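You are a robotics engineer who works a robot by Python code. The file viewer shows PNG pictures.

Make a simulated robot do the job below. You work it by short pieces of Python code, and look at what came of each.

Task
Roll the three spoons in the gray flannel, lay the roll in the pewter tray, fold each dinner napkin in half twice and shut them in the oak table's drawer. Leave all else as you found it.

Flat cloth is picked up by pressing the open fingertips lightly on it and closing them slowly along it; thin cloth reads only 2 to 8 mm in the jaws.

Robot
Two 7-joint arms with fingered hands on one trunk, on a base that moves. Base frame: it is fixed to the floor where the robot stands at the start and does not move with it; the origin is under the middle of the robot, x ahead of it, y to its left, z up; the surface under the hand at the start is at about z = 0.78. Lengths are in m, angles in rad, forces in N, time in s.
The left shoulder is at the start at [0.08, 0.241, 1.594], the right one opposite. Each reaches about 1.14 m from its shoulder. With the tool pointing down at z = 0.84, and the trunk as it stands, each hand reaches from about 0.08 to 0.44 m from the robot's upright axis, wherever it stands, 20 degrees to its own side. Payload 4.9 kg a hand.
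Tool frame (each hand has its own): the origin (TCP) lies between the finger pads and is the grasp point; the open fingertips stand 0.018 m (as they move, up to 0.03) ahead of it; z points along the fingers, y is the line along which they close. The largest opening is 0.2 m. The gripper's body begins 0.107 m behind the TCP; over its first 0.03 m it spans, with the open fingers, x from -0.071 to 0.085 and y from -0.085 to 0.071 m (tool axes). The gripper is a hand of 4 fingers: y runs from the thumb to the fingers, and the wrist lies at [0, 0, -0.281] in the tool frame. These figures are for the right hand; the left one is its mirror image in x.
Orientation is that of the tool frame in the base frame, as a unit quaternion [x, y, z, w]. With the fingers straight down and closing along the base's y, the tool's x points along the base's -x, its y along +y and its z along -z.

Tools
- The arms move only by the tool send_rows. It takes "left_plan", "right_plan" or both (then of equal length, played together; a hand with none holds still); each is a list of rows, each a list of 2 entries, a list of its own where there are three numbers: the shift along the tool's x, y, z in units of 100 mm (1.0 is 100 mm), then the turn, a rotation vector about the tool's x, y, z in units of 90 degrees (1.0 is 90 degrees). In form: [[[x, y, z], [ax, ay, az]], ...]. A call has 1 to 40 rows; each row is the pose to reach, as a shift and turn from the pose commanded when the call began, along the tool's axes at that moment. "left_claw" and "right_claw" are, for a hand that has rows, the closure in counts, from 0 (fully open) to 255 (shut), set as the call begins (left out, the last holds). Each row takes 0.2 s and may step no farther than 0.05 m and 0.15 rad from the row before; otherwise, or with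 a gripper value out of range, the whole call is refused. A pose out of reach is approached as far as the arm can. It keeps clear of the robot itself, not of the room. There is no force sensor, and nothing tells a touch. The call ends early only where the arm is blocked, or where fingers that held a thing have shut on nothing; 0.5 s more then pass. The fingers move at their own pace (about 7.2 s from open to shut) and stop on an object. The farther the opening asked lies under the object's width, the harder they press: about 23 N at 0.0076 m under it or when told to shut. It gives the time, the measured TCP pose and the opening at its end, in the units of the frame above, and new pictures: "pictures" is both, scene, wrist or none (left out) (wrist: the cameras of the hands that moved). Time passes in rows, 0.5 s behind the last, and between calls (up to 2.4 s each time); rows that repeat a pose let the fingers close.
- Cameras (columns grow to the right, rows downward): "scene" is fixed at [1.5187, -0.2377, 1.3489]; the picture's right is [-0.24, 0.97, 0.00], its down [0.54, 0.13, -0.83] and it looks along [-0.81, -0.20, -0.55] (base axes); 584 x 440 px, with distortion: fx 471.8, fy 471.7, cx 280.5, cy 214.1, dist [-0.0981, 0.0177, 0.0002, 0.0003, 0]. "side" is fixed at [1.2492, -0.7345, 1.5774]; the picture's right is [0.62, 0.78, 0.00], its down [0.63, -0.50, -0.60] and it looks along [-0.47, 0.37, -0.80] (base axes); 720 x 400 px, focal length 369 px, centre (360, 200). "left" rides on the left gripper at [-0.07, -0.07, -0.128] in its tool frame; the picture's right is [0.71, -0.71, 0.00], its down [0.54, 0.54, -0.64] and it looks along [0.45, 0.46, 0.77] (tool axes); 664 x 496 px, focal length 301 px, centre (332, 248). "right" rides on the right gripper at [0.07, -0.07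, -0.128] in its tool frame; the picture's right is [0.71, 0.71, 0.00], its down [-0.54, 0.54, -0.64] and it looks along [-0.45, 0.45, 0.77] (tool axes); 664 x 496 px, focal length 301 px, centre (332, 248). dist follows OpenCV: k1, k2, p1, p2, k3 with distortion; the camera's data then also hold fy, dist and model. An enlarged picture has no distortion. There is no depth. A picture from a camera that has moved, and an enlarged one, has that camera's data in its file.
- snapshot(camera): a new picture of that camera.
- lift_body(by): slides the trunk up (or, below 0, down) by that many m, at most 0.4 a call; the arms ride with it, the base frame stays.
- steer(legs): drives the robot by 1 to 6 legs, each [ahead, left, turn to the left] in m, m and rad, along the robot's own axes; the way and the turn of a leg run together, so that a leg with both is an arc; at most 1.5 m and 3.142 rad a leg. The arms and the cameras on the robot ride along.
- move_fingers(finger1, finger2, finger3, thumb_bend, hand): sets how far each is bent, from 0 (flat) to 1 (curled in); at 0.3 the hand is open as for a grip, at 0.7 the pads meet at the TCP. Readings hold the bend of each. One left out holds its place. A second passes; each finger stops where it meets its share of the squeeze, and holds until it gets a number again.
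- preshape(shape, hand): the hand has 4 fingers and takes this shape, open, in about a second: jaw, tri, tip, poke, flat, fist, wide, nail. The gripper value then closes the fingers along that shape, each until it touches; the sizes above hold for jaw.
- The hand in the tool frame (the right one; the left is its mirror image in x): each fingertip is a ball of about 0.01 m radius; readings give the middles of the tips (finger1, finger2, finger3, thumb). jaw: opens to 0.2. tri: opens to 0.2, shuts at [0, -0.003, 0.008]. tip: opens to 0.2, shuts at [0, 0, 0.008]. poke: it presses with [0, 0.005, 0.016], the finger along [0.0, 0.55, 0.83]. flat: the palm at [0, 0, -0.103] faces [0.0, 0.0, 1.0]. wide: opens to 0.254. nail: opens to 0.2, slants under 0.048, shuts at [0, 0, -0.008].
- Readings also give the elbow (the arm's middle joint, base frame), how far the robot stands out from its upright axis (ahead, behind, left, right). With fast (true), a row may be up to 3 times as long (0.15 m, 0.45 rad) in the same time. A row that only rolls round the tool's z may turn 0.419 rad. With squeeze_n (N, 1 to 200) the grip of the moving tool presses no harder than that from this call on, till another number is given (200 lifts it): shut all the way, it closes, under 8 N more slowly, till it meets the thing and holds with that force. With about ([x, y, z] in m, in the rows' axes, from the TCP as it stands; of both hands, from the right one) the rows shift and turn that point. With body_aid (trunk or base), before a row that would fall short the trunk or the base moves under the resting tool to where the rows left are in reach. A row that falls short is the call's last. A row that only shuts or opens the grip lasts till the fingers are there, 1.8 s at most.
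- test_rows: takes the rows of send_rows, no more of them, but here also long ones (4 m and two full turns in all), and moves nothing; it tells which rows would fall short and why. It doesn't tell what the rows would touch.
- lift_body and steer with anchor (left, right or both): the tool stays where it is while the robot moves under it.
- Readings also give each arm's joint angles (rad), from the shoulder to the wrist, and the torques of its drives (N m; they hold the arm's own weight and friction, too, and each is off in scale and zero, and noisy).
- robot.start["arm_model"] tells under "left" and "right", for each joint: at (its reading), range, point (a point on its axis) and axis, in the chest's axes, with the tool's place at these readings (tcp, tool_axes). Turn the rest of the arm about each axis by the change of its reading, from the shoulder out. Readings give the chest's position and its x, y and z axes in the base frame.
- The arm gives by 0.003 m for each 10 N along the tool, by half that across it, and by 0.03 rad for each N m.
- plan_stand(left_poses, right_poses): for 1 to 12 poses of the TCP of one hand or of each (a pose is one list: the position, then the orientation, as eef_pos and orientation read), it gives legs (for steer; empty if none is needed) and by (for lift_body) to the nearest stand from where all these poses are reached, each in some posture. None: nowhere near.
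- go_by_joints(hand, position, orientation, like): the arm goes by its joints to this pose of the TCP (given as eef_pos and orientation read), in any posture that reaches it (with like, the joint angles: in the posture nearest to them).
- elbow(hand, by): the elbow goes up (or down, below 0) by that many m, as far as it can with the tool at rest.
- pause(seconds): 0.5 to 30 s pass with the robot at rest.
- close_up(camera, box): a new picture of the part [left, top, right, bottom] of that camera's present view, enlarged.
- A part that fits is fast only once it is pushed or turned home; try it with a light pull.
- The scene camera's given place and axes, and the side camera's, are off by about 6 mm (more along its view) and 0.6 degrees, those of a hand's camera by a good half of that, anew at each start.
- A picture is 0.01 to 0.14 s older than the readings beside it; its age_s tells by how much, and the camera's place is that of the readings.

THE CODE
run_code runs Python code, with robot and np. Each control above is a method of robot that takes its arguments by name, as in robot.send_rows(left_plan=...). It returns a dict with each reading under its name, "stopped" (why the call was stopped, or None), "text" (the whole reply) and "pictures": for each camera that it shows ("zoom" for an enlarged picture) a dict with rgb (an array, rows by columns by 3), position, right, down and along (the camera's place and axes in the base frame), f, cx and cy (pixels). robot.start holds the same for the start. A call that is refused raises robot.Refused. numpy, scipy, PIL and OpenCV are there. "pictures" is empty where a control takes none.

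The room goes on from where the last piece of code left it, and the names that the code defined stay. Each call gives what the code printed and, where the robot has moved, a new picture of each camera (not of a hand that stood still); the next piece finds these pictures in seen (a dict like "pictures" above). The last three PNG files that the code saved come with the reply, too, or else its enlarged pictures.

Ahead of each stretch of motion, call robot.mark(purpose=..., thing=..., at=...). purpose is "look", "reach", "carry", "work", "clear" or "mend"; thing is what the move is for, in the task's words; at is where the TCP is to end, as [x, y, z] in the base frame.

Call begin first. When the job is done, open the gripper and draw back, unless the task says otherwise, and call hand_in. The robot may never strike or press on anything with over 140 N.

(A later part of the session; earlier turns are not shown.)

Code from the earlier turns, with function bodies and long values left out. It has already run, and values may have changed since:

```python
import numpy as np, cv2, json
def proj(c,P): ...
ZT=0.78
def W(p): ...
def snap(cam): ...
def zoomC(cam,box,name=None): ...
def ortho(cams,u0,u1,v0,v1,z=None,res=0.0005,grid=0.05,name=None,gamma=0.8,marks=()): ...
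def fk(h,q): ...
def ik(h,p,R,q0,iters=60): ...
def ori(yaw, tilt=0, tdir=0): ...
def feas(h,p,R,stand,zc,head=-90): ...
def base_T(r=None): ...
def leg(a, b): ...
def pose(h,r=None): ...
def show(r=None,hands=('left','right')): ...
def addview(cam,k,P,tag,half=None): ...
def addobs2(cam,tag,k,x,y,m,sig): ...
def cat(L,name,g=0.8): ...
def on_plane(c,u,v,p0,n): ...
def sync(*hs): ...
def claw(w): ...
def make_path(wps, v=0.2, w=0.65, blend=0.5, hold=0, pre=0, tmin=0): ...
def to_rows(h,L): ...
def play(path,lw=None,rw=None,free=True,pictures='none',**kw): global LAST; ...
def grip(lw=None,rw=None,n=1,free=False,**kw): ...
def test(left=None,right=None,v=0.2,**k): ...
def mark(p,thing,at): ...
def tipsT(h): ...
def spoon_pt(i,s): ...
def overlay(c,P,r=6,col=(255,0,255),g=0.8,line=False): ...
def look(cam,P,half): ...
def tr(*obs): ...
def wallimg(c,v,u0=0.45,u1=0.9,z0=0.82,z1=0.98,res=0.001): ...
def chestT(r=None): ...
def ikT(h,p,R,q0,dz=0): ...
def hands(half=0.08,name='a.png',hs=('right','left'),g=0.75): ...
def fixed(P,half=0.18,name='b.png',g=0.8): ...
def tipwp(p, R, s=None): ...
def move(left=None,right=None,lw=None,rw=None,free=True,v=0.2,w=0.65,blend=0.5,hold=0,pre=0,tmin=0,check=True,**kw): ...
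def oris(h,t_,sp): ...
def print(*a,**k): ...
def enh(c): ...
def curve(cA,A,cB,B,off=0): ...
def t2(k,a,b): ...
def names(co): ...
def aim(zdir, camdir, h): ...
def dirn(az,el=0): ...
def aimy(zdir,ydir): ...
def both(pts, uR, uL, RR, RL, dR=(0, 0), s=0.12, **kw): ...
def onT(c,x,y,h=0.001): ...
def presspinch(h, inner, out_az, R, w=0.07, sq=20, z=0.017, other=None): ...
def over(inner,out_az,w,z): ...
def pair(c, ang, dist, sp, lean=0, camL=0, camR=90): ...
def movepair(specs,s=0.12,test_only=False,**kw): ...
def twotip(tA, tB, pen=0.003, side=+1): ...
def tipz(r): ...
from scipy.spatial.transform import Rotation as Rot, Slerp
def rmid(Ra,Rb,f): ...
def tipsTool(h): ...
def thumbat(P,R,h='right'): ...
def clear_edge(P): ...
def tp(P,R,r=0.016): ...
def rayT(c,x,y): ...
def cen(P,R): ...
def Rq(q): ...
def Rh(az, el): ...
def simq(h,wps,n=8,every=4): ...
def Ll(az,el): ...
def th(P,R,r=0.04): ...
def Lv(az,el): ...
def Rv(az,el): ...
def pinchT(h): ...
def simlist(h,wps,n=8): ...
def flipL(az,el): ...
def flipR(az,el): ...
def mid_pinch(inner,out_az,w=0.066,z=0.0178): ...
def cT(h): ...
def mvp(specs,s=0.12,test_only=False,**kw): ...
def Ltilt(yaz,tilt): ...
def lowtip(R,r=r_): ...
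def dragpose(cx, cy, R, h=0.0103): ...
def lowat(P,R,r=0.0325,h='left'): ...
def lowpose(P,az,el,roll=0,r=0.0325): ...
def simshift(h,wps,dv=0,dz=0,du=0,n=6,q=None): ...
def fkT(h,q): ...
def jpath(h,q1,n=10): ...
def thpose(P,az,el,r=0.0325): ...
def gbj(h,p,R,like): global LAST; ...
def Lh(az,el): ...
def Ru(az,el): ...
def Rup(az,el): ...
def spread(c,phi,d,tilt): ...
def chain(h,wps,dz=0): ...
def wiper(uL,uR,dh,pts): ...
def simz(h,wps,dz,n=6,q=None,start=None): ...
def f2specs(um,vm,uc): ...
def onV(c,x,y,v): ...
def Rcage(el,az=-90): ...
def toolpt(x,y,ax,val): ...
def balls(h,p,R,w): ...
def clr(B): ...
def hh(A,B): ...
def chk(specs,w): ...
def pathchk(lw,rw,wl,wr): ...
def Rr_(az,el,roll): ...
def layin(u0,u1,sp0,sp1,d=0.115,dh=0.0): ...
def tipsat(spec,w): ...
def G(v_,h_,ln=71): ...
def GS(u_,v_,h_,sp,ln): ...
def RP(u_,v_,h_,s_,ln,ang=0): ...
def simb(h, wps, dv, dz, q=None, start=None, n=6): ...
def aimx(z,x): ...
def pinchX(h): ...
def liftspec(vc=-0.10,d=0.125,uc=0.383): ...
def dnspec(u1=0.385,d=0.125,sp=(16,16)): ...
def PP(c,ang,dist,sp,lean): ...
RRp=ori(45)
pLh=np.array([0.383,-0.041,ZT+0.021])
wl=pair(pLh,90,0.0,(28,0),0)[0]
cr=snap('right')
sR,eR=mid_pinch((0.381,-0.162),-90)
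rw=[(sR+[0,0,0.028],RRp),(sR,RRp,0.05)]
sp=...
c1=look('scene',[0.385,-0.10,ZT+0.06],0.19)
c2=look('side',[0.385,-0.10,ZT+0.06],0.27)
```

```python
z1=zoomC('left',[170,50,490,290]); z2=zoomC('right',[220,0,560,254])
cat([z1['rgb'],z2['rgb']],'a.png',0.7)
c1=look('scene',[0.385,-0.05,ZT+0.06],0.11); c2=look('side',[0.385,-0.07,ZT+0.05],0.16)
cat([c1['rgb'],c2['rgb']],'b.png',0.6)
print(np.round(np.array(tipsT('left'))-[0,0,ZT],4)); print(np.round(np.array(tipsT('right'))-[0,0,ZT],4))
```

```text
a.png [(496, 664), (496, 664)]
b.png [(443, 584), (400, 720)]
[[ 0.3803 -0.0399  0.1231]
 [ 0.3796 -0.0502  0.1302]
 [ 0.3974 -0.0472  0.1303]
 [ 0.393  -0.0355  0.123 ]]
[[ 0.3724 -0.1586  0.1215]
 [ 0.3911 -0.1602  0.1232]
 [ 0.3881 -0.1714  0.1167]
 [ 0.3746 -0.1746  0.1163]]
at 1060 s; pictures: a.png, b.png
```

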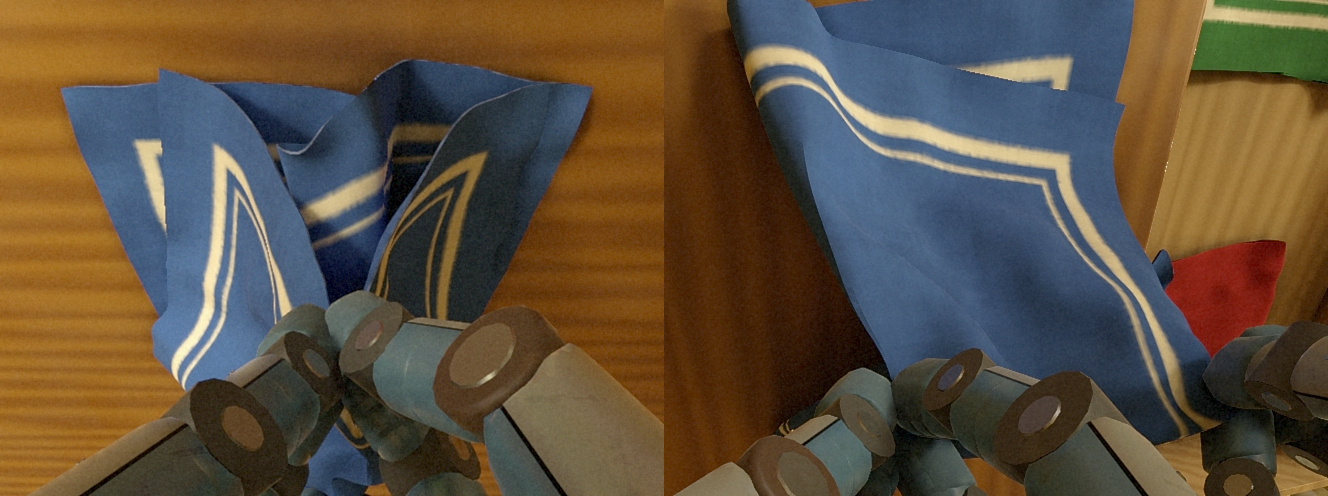

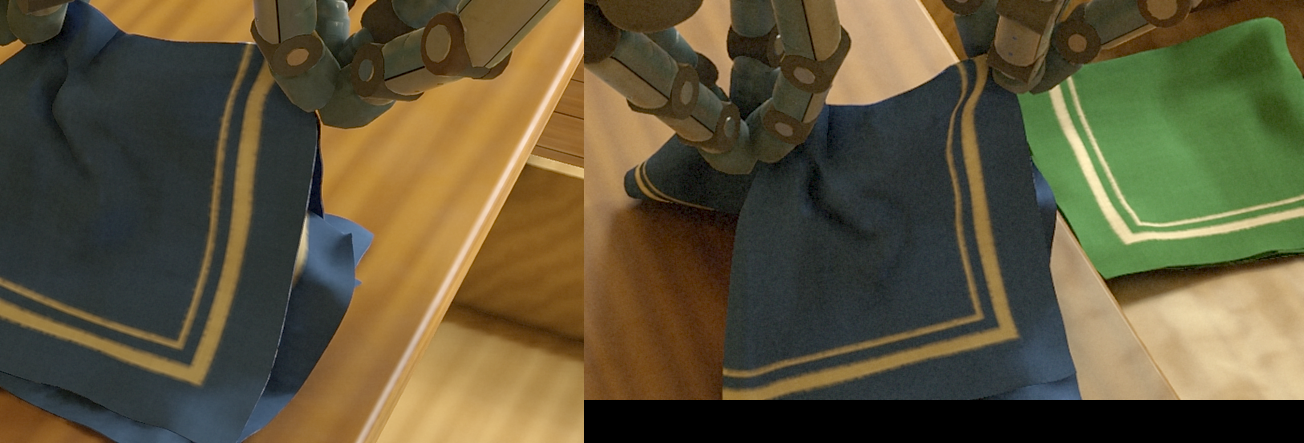

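```python
sp=[([0.383,-0.106,ZT+0.08],90,0.131,(19,13),0),([0.383,-0.106,ZT+0.04],90,0.130,(19,12),0)]
chk(sp,0.03); mvp(sp,test_only=True)
mark('mend','blue dinner napkin: set it back down, the lower layer was missed',PP(*sp[-1])[0][0])
r=mvp(sp,s=0.1)
show()
c1=look('scene',[0.385,-0.10,ZT+0.02],0.19); c2=look('side',[0.385,-0.10,ZT+0.02],0.25)
cat([c1['rgb'],c2['rgb']],'a.png',0.7)
```

```text
[ 0.383 -0.106  0.08 ] (19, 13) 0 L {} R {} hh 43
[ 0.383 -0.106  0.04 ] (19, 12) 0 L {'top': 23} R {} hh 40
TEST 5 every row is in reach
left fingertips at the last pose, as now bent (base frame): [[0.697, -0.136, 0.816], [0.694, -0.146, 0.822], [0.712, -0.148, 0.823], [0.71, -0.136, 0.815]]
right fingertips at the last pose, as now bent (base frame): [[0.658, -0.249, 0.819], [0.676, -0.256, 0.821], [0.67, -0.266, 0.815], [0.657, -0.265, 0.815]]
rows 7 err mm/deg {'left': ([-0.3, 0.5, -0.9], np.float64(0.5)), 'right': ([0.0, -0.1, 0.3], np.float64(0.2))} w {'left': 0.0, 'right': 0.0}
t 1062.2 stopped None base [ 0.363  0.615 -1.57 ] chest z 1.3175
left [ 0.3827 -0.0379  0.8259] y [-0.71 -0.67  0.23] z [-0.   -0.32 -0.95] w 0.0 jaw q [ 0.37  1.59 -2.11  1.89  1.03 -1.08  0.94] elb [0.74 0.11 1.3 ]
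right [ 0.383  -0.1727  0.8273] y [0.71 0.69 0.15] z [ 0.    0.21 -0.98] w 0.0 jaw q [-0.11  0.99 -0.58  0.78  0.59 -1.85 -1.82] elb [0.19 0.14 1.1 ]
a.png [(443, 584), (400, 720)]
at 1062 s; pictures: scene, right, left, side, a.png
```

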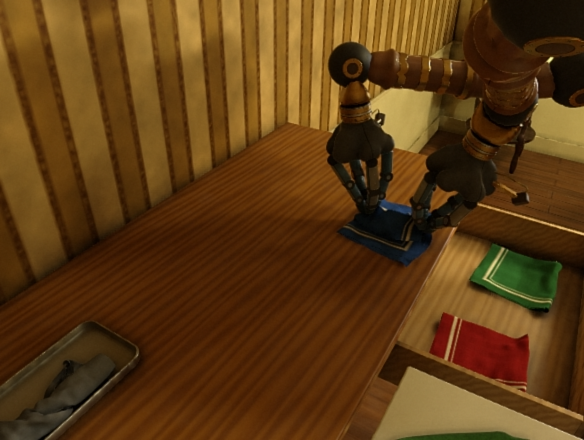

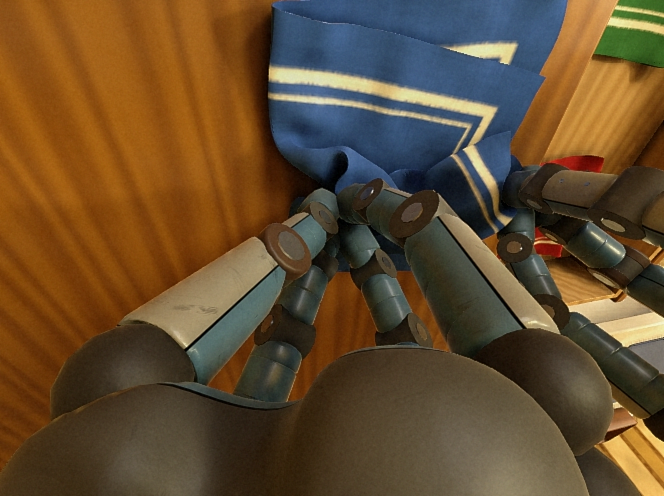

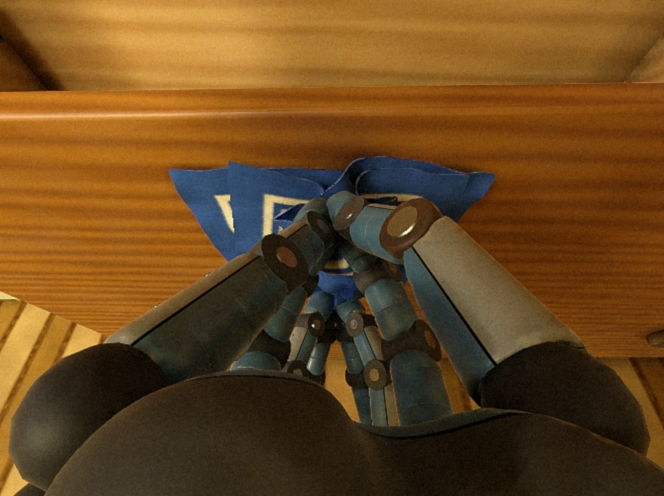

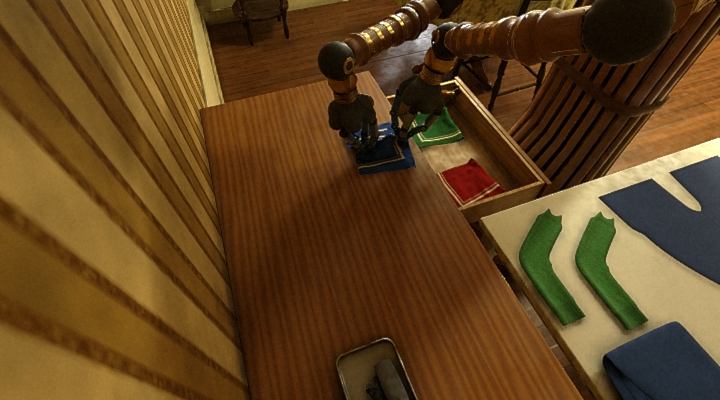

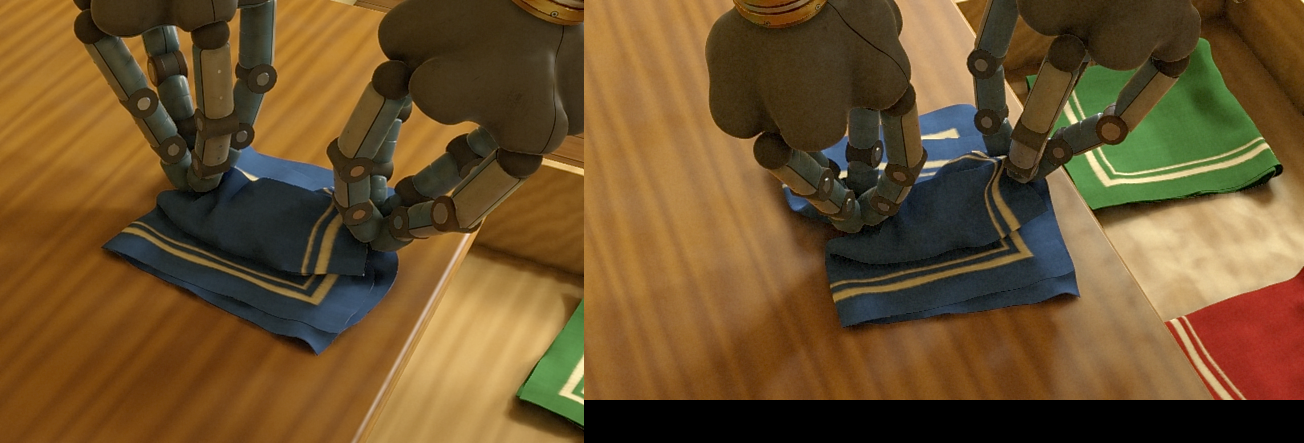

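```python
cr=snap('right')
tr((c1,102,247),(c2,843-584,326)); onT(cr,273,4,0.005); onT(cr,268,80,0.005); onT(cr,272,140,0.005); onT(c2,829-584,280,0.005); onT(c2,826-584,250,0.012)
onT(c1,318,353,0.003); onT(c1,335,335,0.006); onT(cr,544,75,0.006)
RLv=ori(180,10,180); RRv=ori(0,10,0)
print(np.round(RLv,2),np.round(RRv,2))
pl,Rl=pose('left'); pr,Rr=pose('right')
lw=[(pl+[0.0,0.005,0.04],Rl),(np.array([0.46,-0.07,ZT+0.10]),rmid(Rl,RLv,0.6)),(np.array([0.49,-0.17,ZT+0.075]),RLv)]
rw=[(pr+[0,0,0.04],Rr),(np.array([0.30,-0.18,ZT+0.095]),rmid(Rr,RRv,0.6)),(np.array([0.27,-0.18,ZT+0.075]),RRv)]
pathchk(lw,rw,0.04,0.04); test(left=lw,right=rw); print(simz('left',lw,0)); print(simz('right',rw,0))
```

```text
[ 0.4551 -0.2012  0.0031] err 0.2
[ 0.2866 -0.1903]
[ 0.3162 -0.1965]
[ 0.3463 -0.1983]
[ 0.4148 -0.1964]
[ 0.3941 -0.191 ]
[ 0.4851 -0.041 ]
[ 0.4668 -0.0372]
[ 0.3196 -0.0358]
[[-0.   -0.98 -0.17]
 [-1.    0.    0.  ]
 [ 0.    0.17 -0.98]] [[ 0.    0.98  0.17]
 [ 1.    0.    0.  ]
 [ 0.    0.17 -0.98]]
N 11 {'L top': (29, 0)}
TEST 11 every row is in reach
left fingertips at the last pose, as now bent (base frame): [[0.761, -0.289, 0.845], [0.75, -0.294, 0.85], [0.762, -0.308, 0.849], [0.77, -0.297, 0.844]]
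right fingertips at the last pose, as now bent (base frame): [[0.561, -0.224, 0.843], [0.568, -0.24, 0.848], [0.556, -0.244, 0.843], [0.548, -0.234, 0.841]]
(array([[ 0.39,  1.64, -2.07,  1.93,  1.09, -1.1 ,  0.93,  0.74,  0.11,  1.33],
       [ 0.57,  1.71, -2.07,  1.82,  1.48, -0.87,  0.01,  0.82,  0.14,  1.36],
       [ 0.49,  1.55, -1.99,  1.32,  1.8 , -1.04, -0.82,  0.79,  0.12,  1.29]]), np.float64(0.0002))
(array([[-0.11,  1.02, -0.57,  0.81,  0.6 , -1.91, -1.8 ,  0.19,  0.14,  1.11],
       [ 0.06,  0.85, -0.47,  1.14,  0.53, -1.95, -1.43,  0.12,  0.17,  1.05],
       [ 0.1 ,  0.74, -0.4 ,  1.27,  0.47, -1.9 , -1.19,  0.11,  0.2 ,  1.01]]), np.float64(0.0003))
at 1062 s; pictures: scene, side
```

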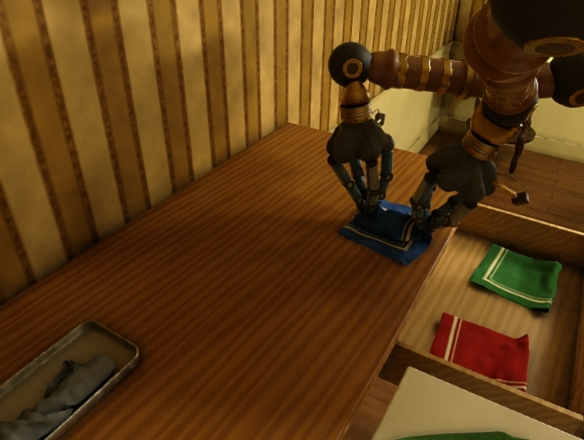

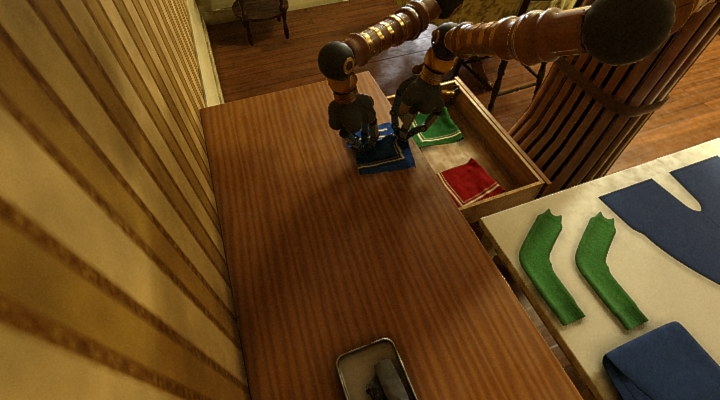

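```python
def pathchk2(lw,rw,w0,w1,v=0.2,tmin=0):
    path=make_path({'left':lw,'right':rw},v,0.65,0.5,0,0,tmin); N=len(path['left']); m={}
    for i in range(N):
        w_=np.clip(w0+np.sign(w1-w0)*0.028*0.2*(i+2),min(w0,w1),max(w0,w1))
        A=balls('left',*path['left'][i],w_); B=balls('right',*path['right'][i],w_)
        for k,x in [(('L',k),x) for k,x in clr(A).items()]+[(('R',k),x) for k,x in clr(B).items()]+[(('hh',),hh(A,B))]:
            if x<m.get(k,(1,))[0]: m[k]=(x,i)
    print('N',N,{' '.join(k):(round(x*1000),i) for k,(x,i) in m.items() if x<0.04}); return m[('hh',)][0]
pl,Rl=pose('left'); pr,Rr=pose('right')
RLd=ori(-139,5,0); RRd=ori(33,5,180)
lw=[(pl+[0.0,0.008,0.04],Rl),(np.array([0.47,-0.05,ZT+0.095]),rmid(Rl,RLd,0.4)),(np.array([0.51,-0.13,ZT+0.07]),RLd)]
rw=[(pr+[0,-0.003,0.04],Rr),(np.array([0.295,-0.17,ZT+0.09]),rmid(Rr,RRd,0.4)),(np.array([0.255,-0.12,ZT+0.07]),RRd)]
m=pathchk2(lw,rw,0.03,0.114,tmin=2.6); t_=test(left=lw,right=rw)
assert m>0.02 and 'every row is in reach' in t_['text']
mark('mend','blue dinner napkin: let go and reach for its two ends',lw[-1][0])
r=move(left=[(pl+[0,0,0.004],Rl)],right=[(pr+[0,0,0.004],Rr)],lw=0.03,rw=0.03,tmin=0.8)
r=move(left=lw,right=rw,lw=0.114,rw=0.114,tmin=2.6)
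show()
c1=look('scene',[0.385,-0.10,ZT+0.02],0.19); c2=look('side',[0.385,-0.10,ZT+0.02],0.25)
cat([c1['rgb'],c2['rgb']],'a.png',0.7)
```

```text
N 13 {'L top': (26, 0), 'R top': (29, 0), 'hh': (12, 6)}
TEST 9 every row is in reach
left fingertips at the last pose, as now bent (base frame): [[0.792, -0.26, 0.839], [0.786, -0.271, 0.842], [0.804, -0.275, 0.845], [0.804, -0.261, 0.841]]
right fingertips at the last pose, as now bent (base frame): [[0.555, -0.16, 0.838], [0.571, -0.169, 0.839], [0.562, -0.179, 0.836], [0.549, -0.176, 0.837]]
Traceback (most recent call last):
  File "code392", line 14, in <module>
    assert m>0.02 and 'every row is in reach' in t_['text']
           ^^^^^^^^^^^^^^^^^^^^^^^^^^^^^^^^^^^^^^^^^^^^^^^^
AssertionError
at 1062 s; pictures: scene, side
```

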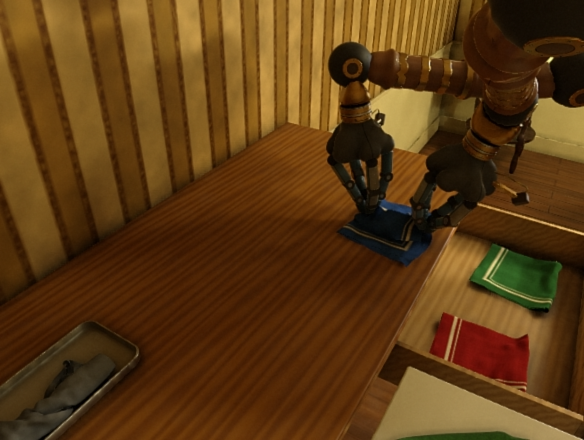

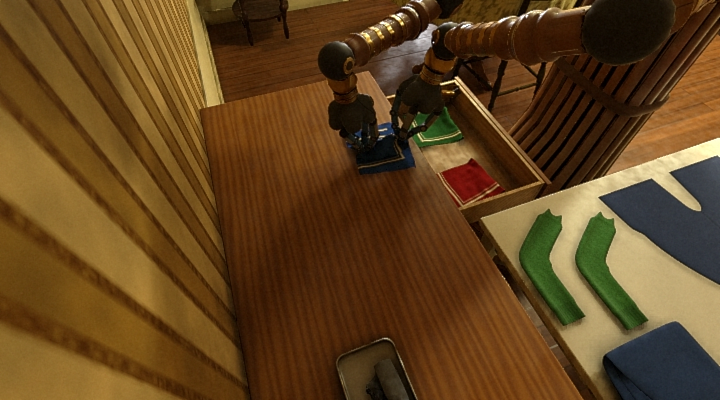

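```python
lw=[(pl+[0.008,0.012,0.04],Rl),(np.array([0.50,-0.035,ZT+0.09]),rmid(Rl,RLd,0.3)),(np.array([0.515,-0.13,ZT+0.07]),RLd)]
rw=[(pr+[-0.008,-0.004,0.04],Rr),(np.array([0.27,-0.178,ZT+0.085]),rmid(Rr,RRd,0.3)),(np.array([0.25,-0.12,ZT+0.07]),RRd)]
m=pathchk2(lw,rw,0.03,0.114,tmin=2.6); t_=test(left=lw,right=rw)
assert m>0.02 and 'every row is in reach' in t_['text']
mark('mend','blue dinner napkin: let go and reach for its two ends',lw[-1][0])
r=move(left=[(pl+[0,0,0.004],Rl)],right=[(pr+[0,0,0.004],Rr)],lw=0.03,rw=0.03,tmin=0.8)
r=move(left=lw,right=rw,lw=0.114,rw=0.114,tmin=2.6)
show()
c1=look('scene',[0.385,-0.10,ZT+0.02],0.19); c2=look('side',[0.385,-0.10,ZT+0.02],0.25)
cat([c1['rgb'],c2['rgb']],'a.png',0.7)
```

```text
N 13 {'L top': (26, 0), 'R top': (30, 0), 'hh': (36, 4)}
TEST 9 every row is in reach
left fingertips at the last pose, as now bent (base frame): [[0.796, -0.262, 0.839], [0.791, -0.273, 0.842], [0.808, -0.276, 0.845], [0.808, -0.262, 0.841]]
right fingertips at the last pose, as now bent (base frame): [[0.55, -0.158, 0.838], [0.566, -0.168, 0.839], [0.557, -0.178, 0.836], [0.545, -0.174, 0.837]]
rows 4 err mm/deg {'left': ([0.5, -0.5, 0.4], np.float64(0.0)), 'right': ([0.3, -0.1, -0.5], np.float64(0.0))} w {'left': 0.0304, 'right': 0.0301}
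rows 13 err mm/deg {'left': ([0.1, 0.9, 0.0], np.float64(0.3)), 'right': ([-0.4, 0.3, -0.2], np.float64(0.2))} w {'left': 0.1135, 'right': 0.1132}
t 1067.3 stopped None base [ 0.363  0.615 -1.57 ] chest z 1.3187
left [ 0.5151 -0.1291  0.8492] y [-0.75 -0.66 -0.06] z [ 0.09 -0.   -1.  ] w 0.1135 jaw q [ 0.45  1.63 -2.08  1.48  1.63 -1.14  0.15] elb [0.77 0.12 1.33]
right [ 0.2496 -0.1197  0.849 ] y [ 0.83  0.55 -0.07] z [-0.09  0.   -1.  ] w 0.1132 jaw q [ 0.3   0.73 -0.82  1.49  0.48 -2.02 -1.56] elb [0.06 0.22 1.  ]
a.png [(443, 584), (400, 720)]
at 1067 s; pictures: scene, right, left, side, a.png
```

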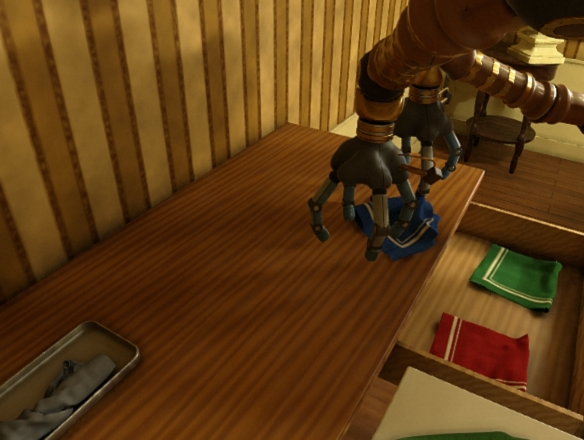

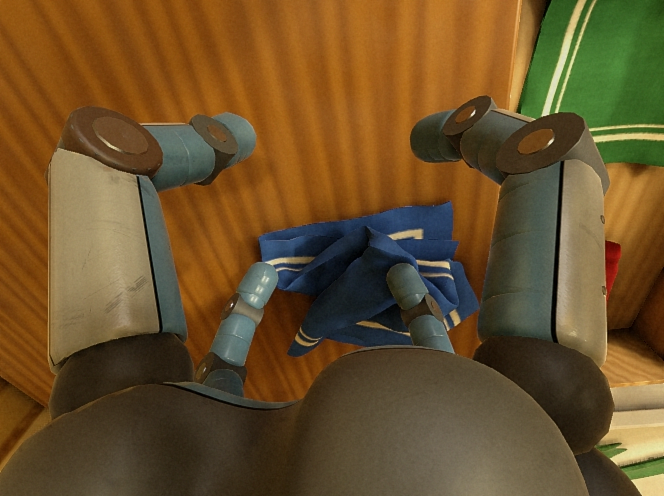

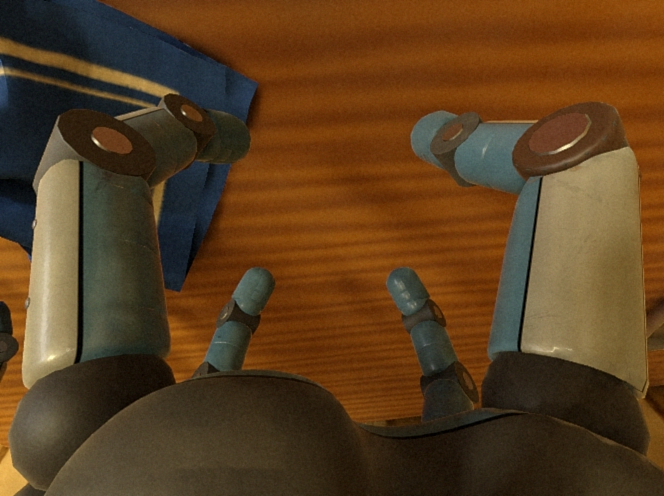

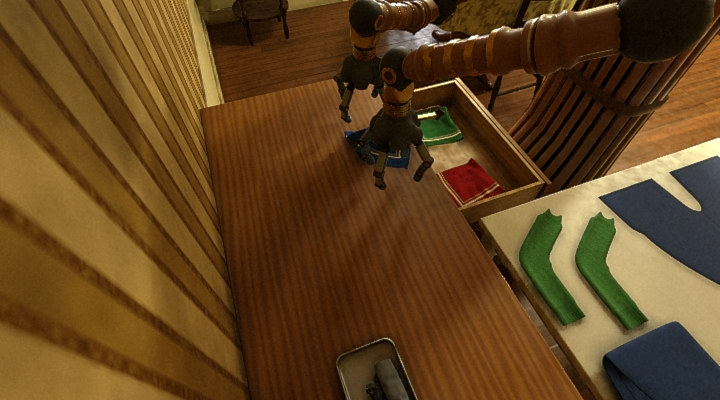

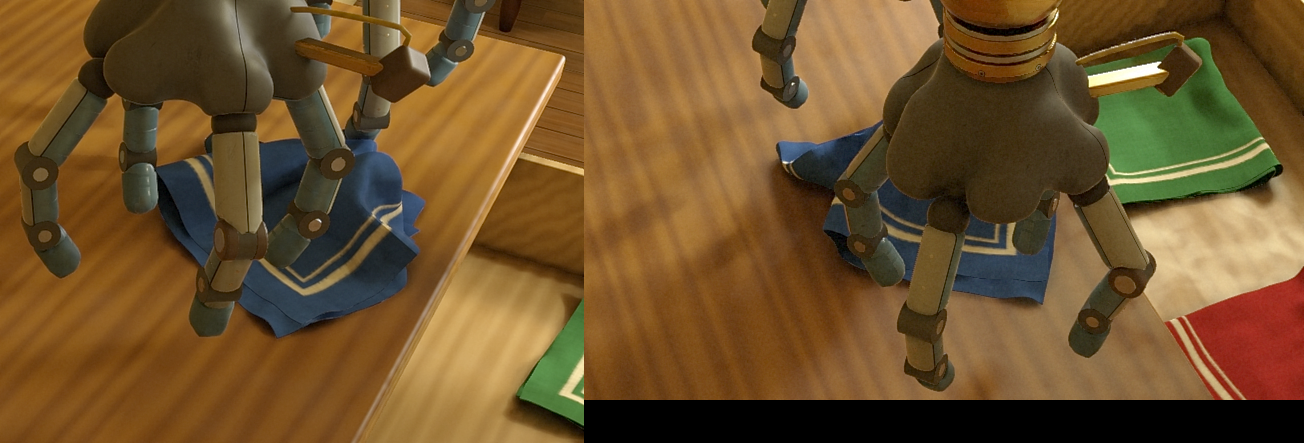

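```python
z1=zoomC('right',[240,170,500,364]); z2=zoomC('left',[0,0,400,299]); cr=snap('right'); cl=snap('left')
cat([z1['rgb'],z2['rgb']],'a.png',0.65)
ortho([z1],0.25,0.55,-0.26,0.01,z=ZT+0.006,res=0.0004,name='b.png',gamma=0.65); ortho([cl],0.25,0.55,-0.26,0.01,z=ZT+0.006,res=0.0004,name='c.png',gamma=0.65);
```

```text
a.png [(496, 664), (496, 664)]
at 1067 s; pictures: a.png, b.png, c.png
```

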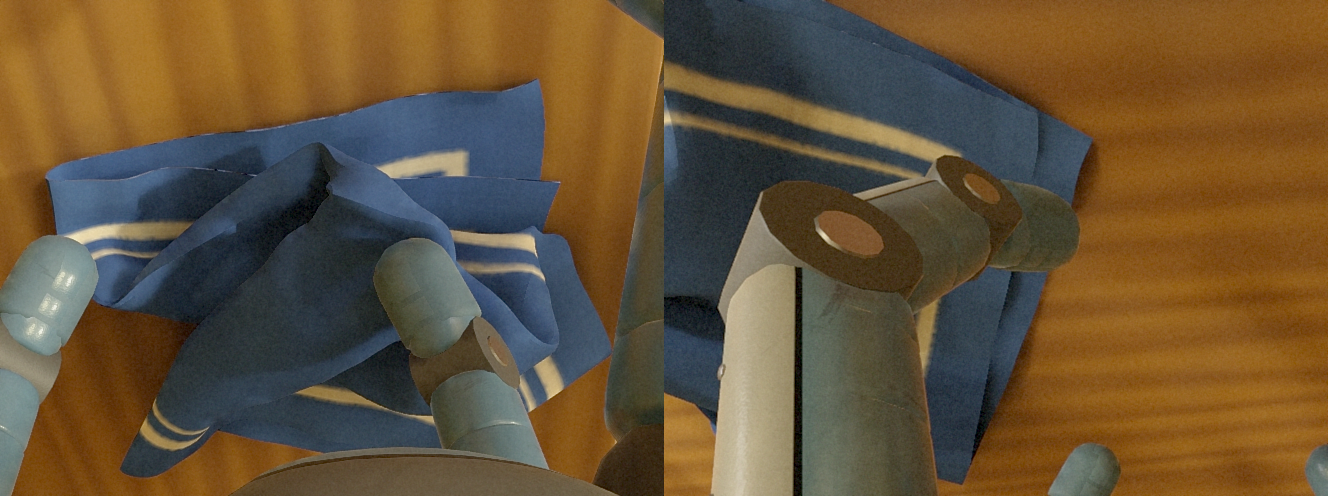

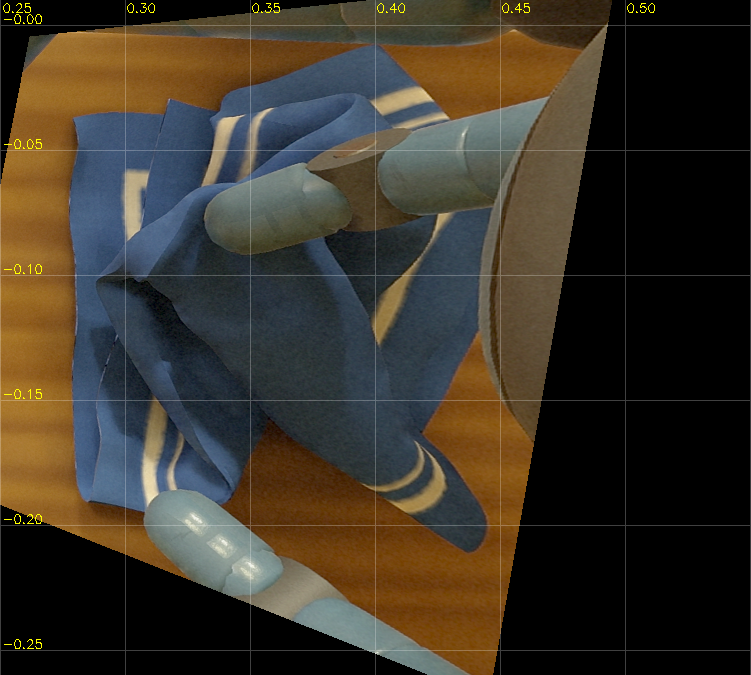

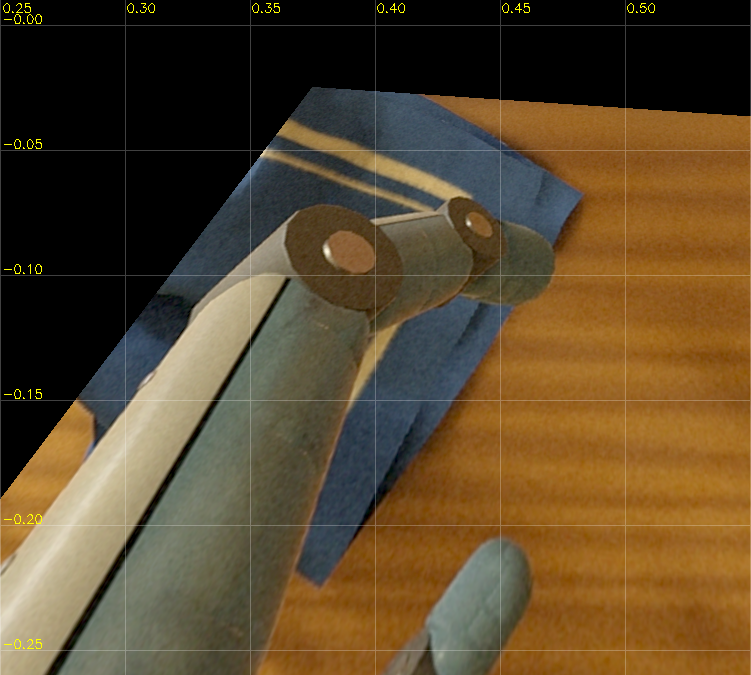

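```python
c1=look('scene',[0.33,-0.10,ZT+0.03],0.10); c2=look('side',[0.33,-0.12,ZT+0.03],0.15)
tR=np.array(tipsT('right')); print(np.round(tR-[0,0,ZT],3)); print(np.round(np.array(tipsT('left'))-[0,0,ZT],3))
for p in tR: print(np.round(proj(c1,W(p))), np.round(proj(c2,W(p))))
cat([c1['rgb'],c2['rgb']],'a.png',0.6)
o,d=rayT(z1,320,143)
for h_ in (0.01,0.03,0.05,0.07):
    p=o+d*(ZT+h_-o[2])/d[2]; print(np.round(p-[0,0,ZT],3),np.round(proj(c1,W(p))))
```

```text
[[ 0.213 -0.064  0.065]
 [ 0.305 -0.083  0.057]
 [ 0.285 -0.175  0.058]
 [ 0.194 -0.156  0.066]]
[[ 0.472 -0.08   0.058]
 [ 0.465 -0.173  0.058]
 [ 0.559 -0.18   0.066]
 [ 0.566 -0.085  0.066]]
[508.  26.] [384. -64.]
[373. 138.] [422.  91.]
[146.  45.] [200. 111.]
[283. -59.] [170. -47.]
a.png [(443, 584), (400, 720)]
[ 0.286 -0.102  0.01 ] [318. 213.]
[ 0.274 -0.102  0.03 ] [338. 152.]
[ 0.262 -0.102  0.05 ] [359.  90.]
[ 0.249 -0.101  0.07 ] [379.  28.]
at 1067 s; pictures: a.png
```

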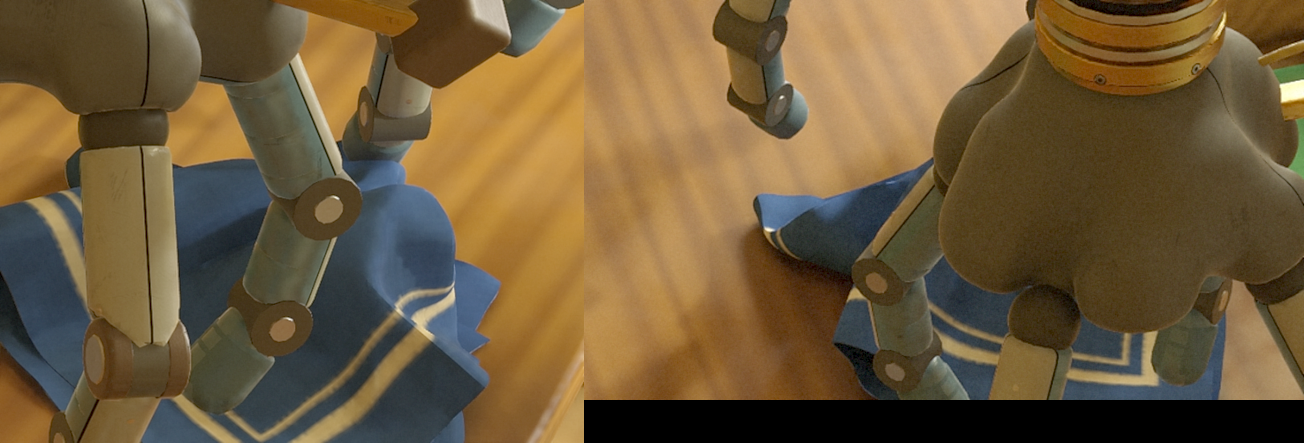

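```python
tr((z1,135,474),(z2,298,484))
c1=look('scene',[0.42,-0.13,ZT+0.015],0.11); c2=look('side',[0.42,-0.13,ZT+0.015],0.15)
cat([c1['rgb'],c2['rgb']],'a.png',0.6)
z3=zoomC('left',[0,20,330,320]); cat([z3['rgb']],'b.png',0.6)
onT(z2,427,139,0.003); onT(z2,374,109,0.006)
```

```text
[ 0.4005 -0.1908  0.0376] err 1.8
a.png [(443, 584), (400, 720)]
b.png [(496, 664)]
[ 0.4824 -0.0684]
[ 0.4679 -0.0578]
at 1067 s; pictures: a.png, b.png
```

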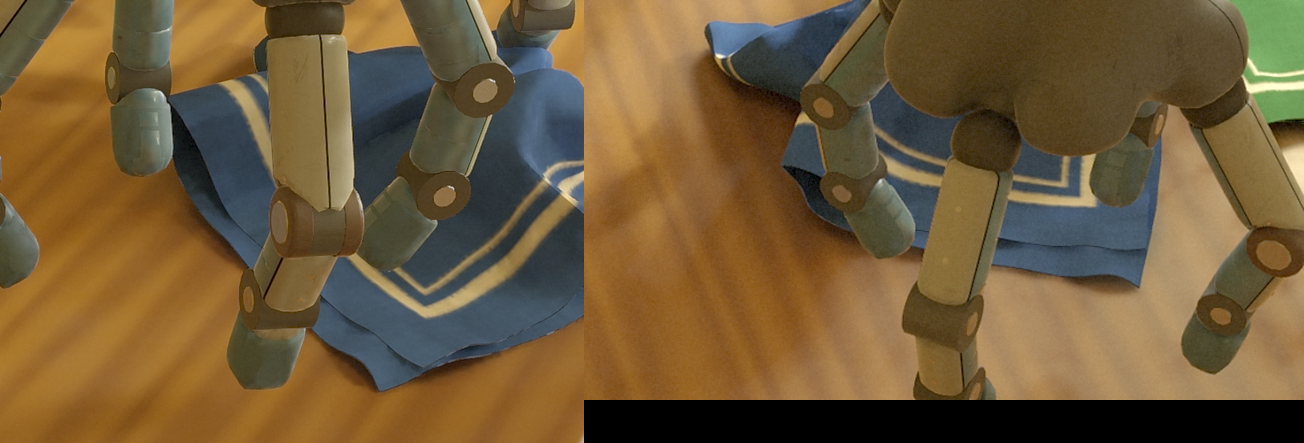

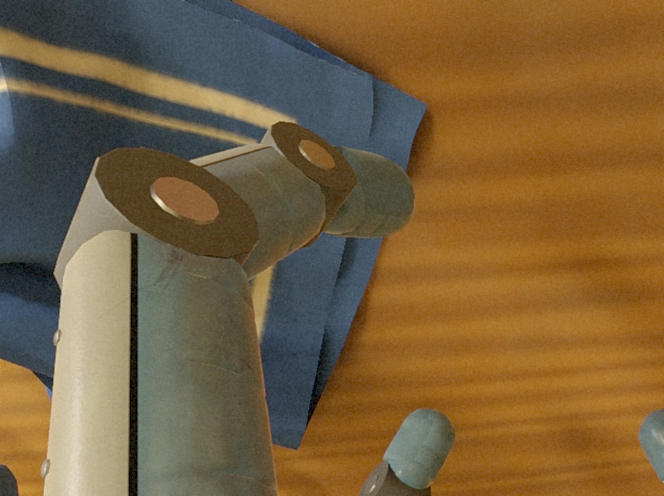

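```python
def dragL(mid,ang,h,w=0.114):
    # inner pair of fingertips centred on mid; ang: outward direction; h: height of the tips' middles
    R=ori(-135+ang,5,ang); r0=(w/2+0.01)/np.sqrt(2); off=np.array([r0*np.cos(np.radians(5)),0,r0*np.sin(np.radians(5))])
    c=np.array([mid[0],mid[1],ZT+h])+Rot.from_euler('z',ang,degrees=True).apply(off); return (c-R[:,2]*0.008,R)
def dragR(mid,ang,h,w=0.114,yaw=45):
    R=ori(yaw+ang-180,5,ang); r0=(w/2+0.01)/np.sqrt(2); off=np.array([r0*np.cos(np.radians(5)),0,r0*np.sin(np.radians(5))])
    c=np.array([mid[0],mid[1],ZT+h])+Rot.from_euler('z',ang,degrees=True).apply(off); return (c-R[:,2]*0.008,R)
a0=dragL((0.416,-0.129),-27,0.058); a1=dragL((0.416,-0.129),-27,0.0115); a2=dragL((0.548,-0.112),0,0.0115)
for a in (a1,a2): print(np.round(a[0]+np.array(tipsTool('left'))@a[1].T-[0,0,ZT],4))
pathchk([a0,a1,a2],None,0.114,0.114); t_=test(left=[a0,a1,a2])
```

```text
[[ 0.4375 -0.0876  0.0116]
 [ 0.3942 -0.1712  0.0117]
 [ 0.4777 -0.2138  0.0201]
 [ 0.5219 -0.1295  0.0198]]
[[ 0.5483 -0.0654  0.0116]
 [ 0.5477 -0.1595  0.0117]
 [ 0.6414 -0.1596  0.0201]
 [ 0.6426 -0.0644  0.0198]]
N 11 {'L top': (0, 7)}
TEST 11 every row is in reach
left fingertips at the last pose, as now bent (base frame): [[0.852, -0.215, 0.791], [0.822, -0.304, 0.791], [0.911, -0.333, 0.8], [0.941, -0.244, 0.8]]
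at 1067 s; pictures: scene, side
```

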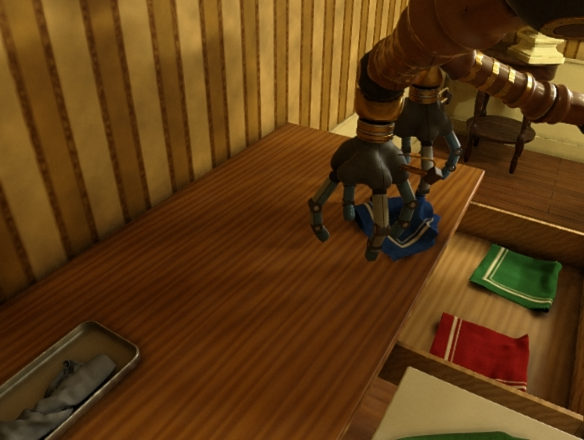

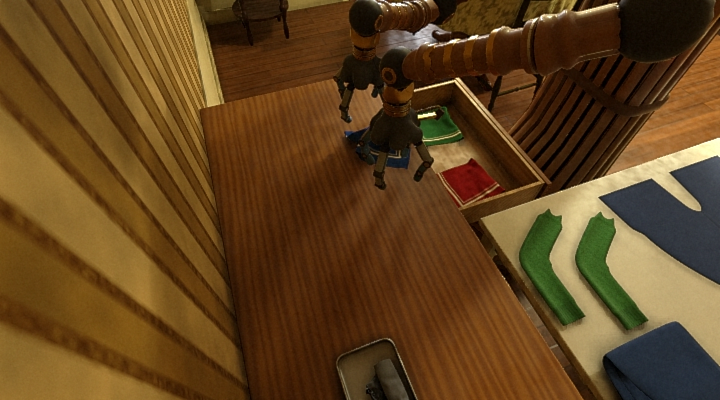

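```python
a0=dragL((0.416,-0.129),-27,0.058); a1=dragL((0.416,-0.129),-27,0.0105); a2=dragL((0.548,-0.112),0,0.0105)
mark('mend','blue dinner napkin: smooth it out by its left end',a2[0])
r=move(left=[a0,(a1[0],a1[1],0.06)],v=0.12)
r=move(left=[a2],v=0.07)
show()
c1=look('scene',[0.40,-0.10,ZT+0.02],0.19); c2=look('side',[0.40,-0.10,ZT+0.02],0.25)
cat([c1['rgb'],c2['rgb']],'a.png',0.7); cr=snap('right'); cat([cr['rgb']],'b.png',0.7)
```

```text
rows 10 err mm/deg {'left': ([-0.3, -0.6, 1.8], np.float64(0.3))} w {'left': 0.1135}
rows 13 err mm/deg {'left': ([-1.9, -0.2, 1.6], np.float64(0.6))} w {'left': 0.1135}
t 1073.0 stopped None base [ 0.363  0.615 -1.57 ] chest z 1.3176
left [ 0.5926 -0.1122  0.8034] y [-0.71 -0.7  -0.06] z [ 0.08 -0.   -1.  ] w 0.1135 jaw q [ 0.58  1.59 -2.13  1.51  1.57 -1.07  0.15] elb [0.82 0.14 1.3 ]
right [ 0.2494 -0.1196  0.8494] y [ 0.83  0.55 -0.07] z [-0.09  0.   -1.  ] w 0.1132 jaw q [ 0.3   0.73 -0.82  1.49  0.48 -2.02 -1.56] elb [0.06 0.22 1.  ]
a.png [(443, 584), (400, 720)]
b.png [(496, 664)]
at 1073 s; pictures: scene, left, side, a.png, b.png
```

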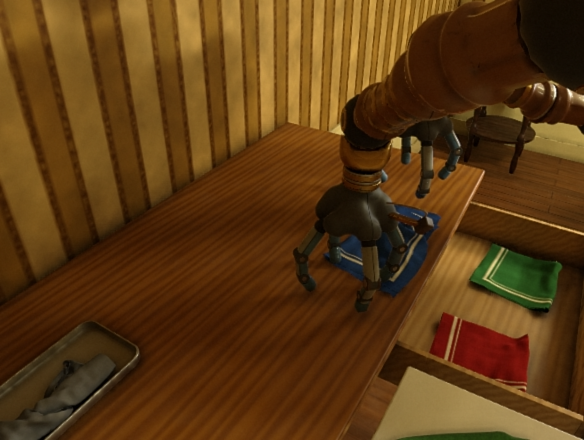

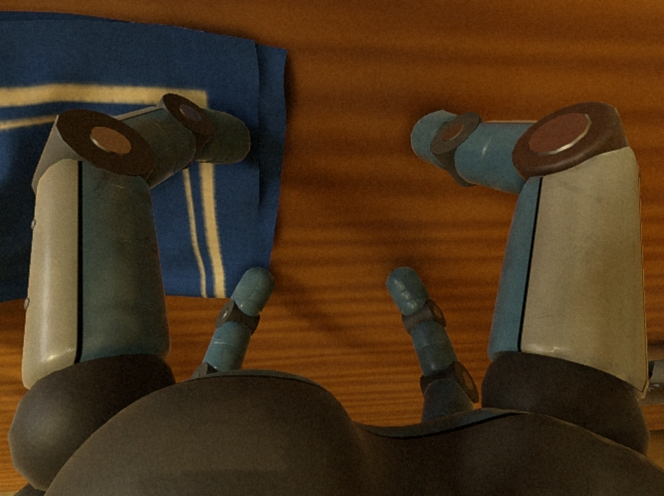

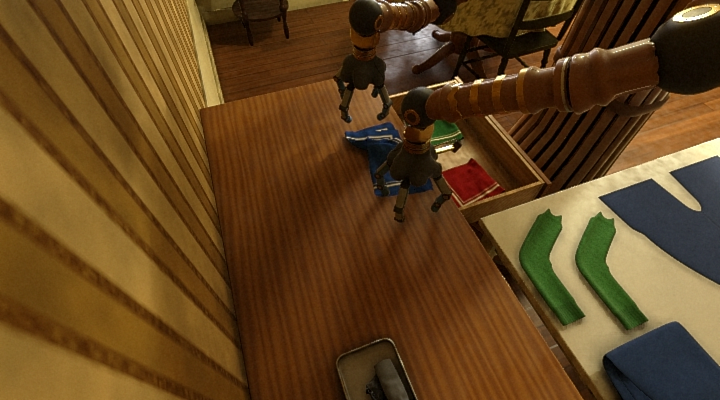

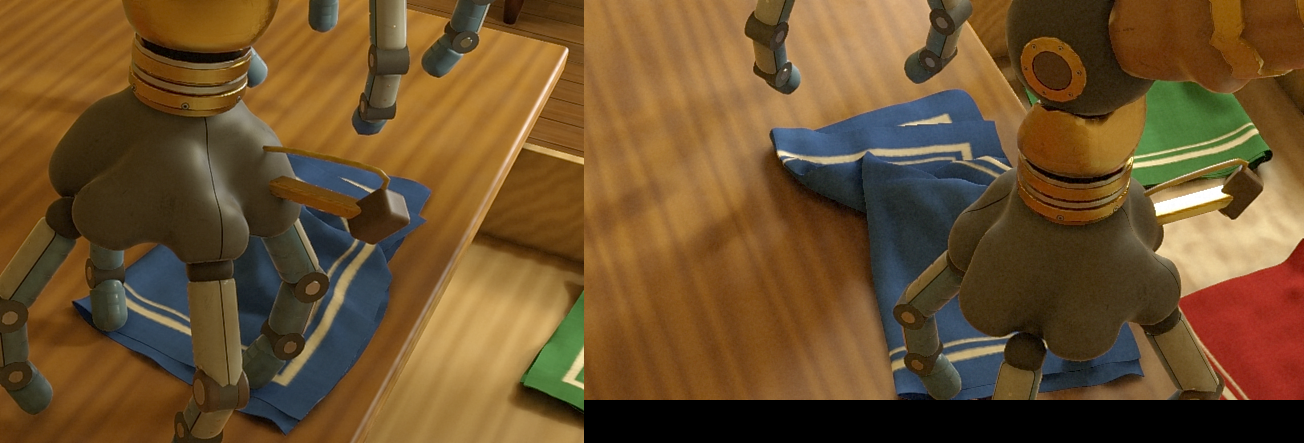

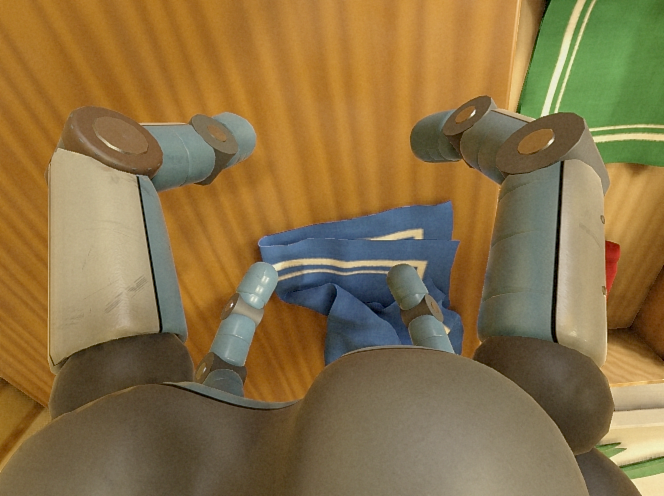

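```python
cl=snap('left')
ortho([c2],0.22,0.6,-0.24,0.01,z=ZT+0.006,res=0.0005,name='a.png',gamma=0.65)
z1=zoomC('right',[240,170,500,364]); ortho([z1],0.22,0.5,-0.24,0.01,z=ZT+0.005,res=0.0004,name='b.png',gamma=0.65)
ortho([cl],0.35,0.62,-0.24,0.01,z=ZT+0.005,res=0.0004,name='c.png',gamma=0.65);
```

```text
at 1073 s; pictures: a.png, b.png, c.png
```

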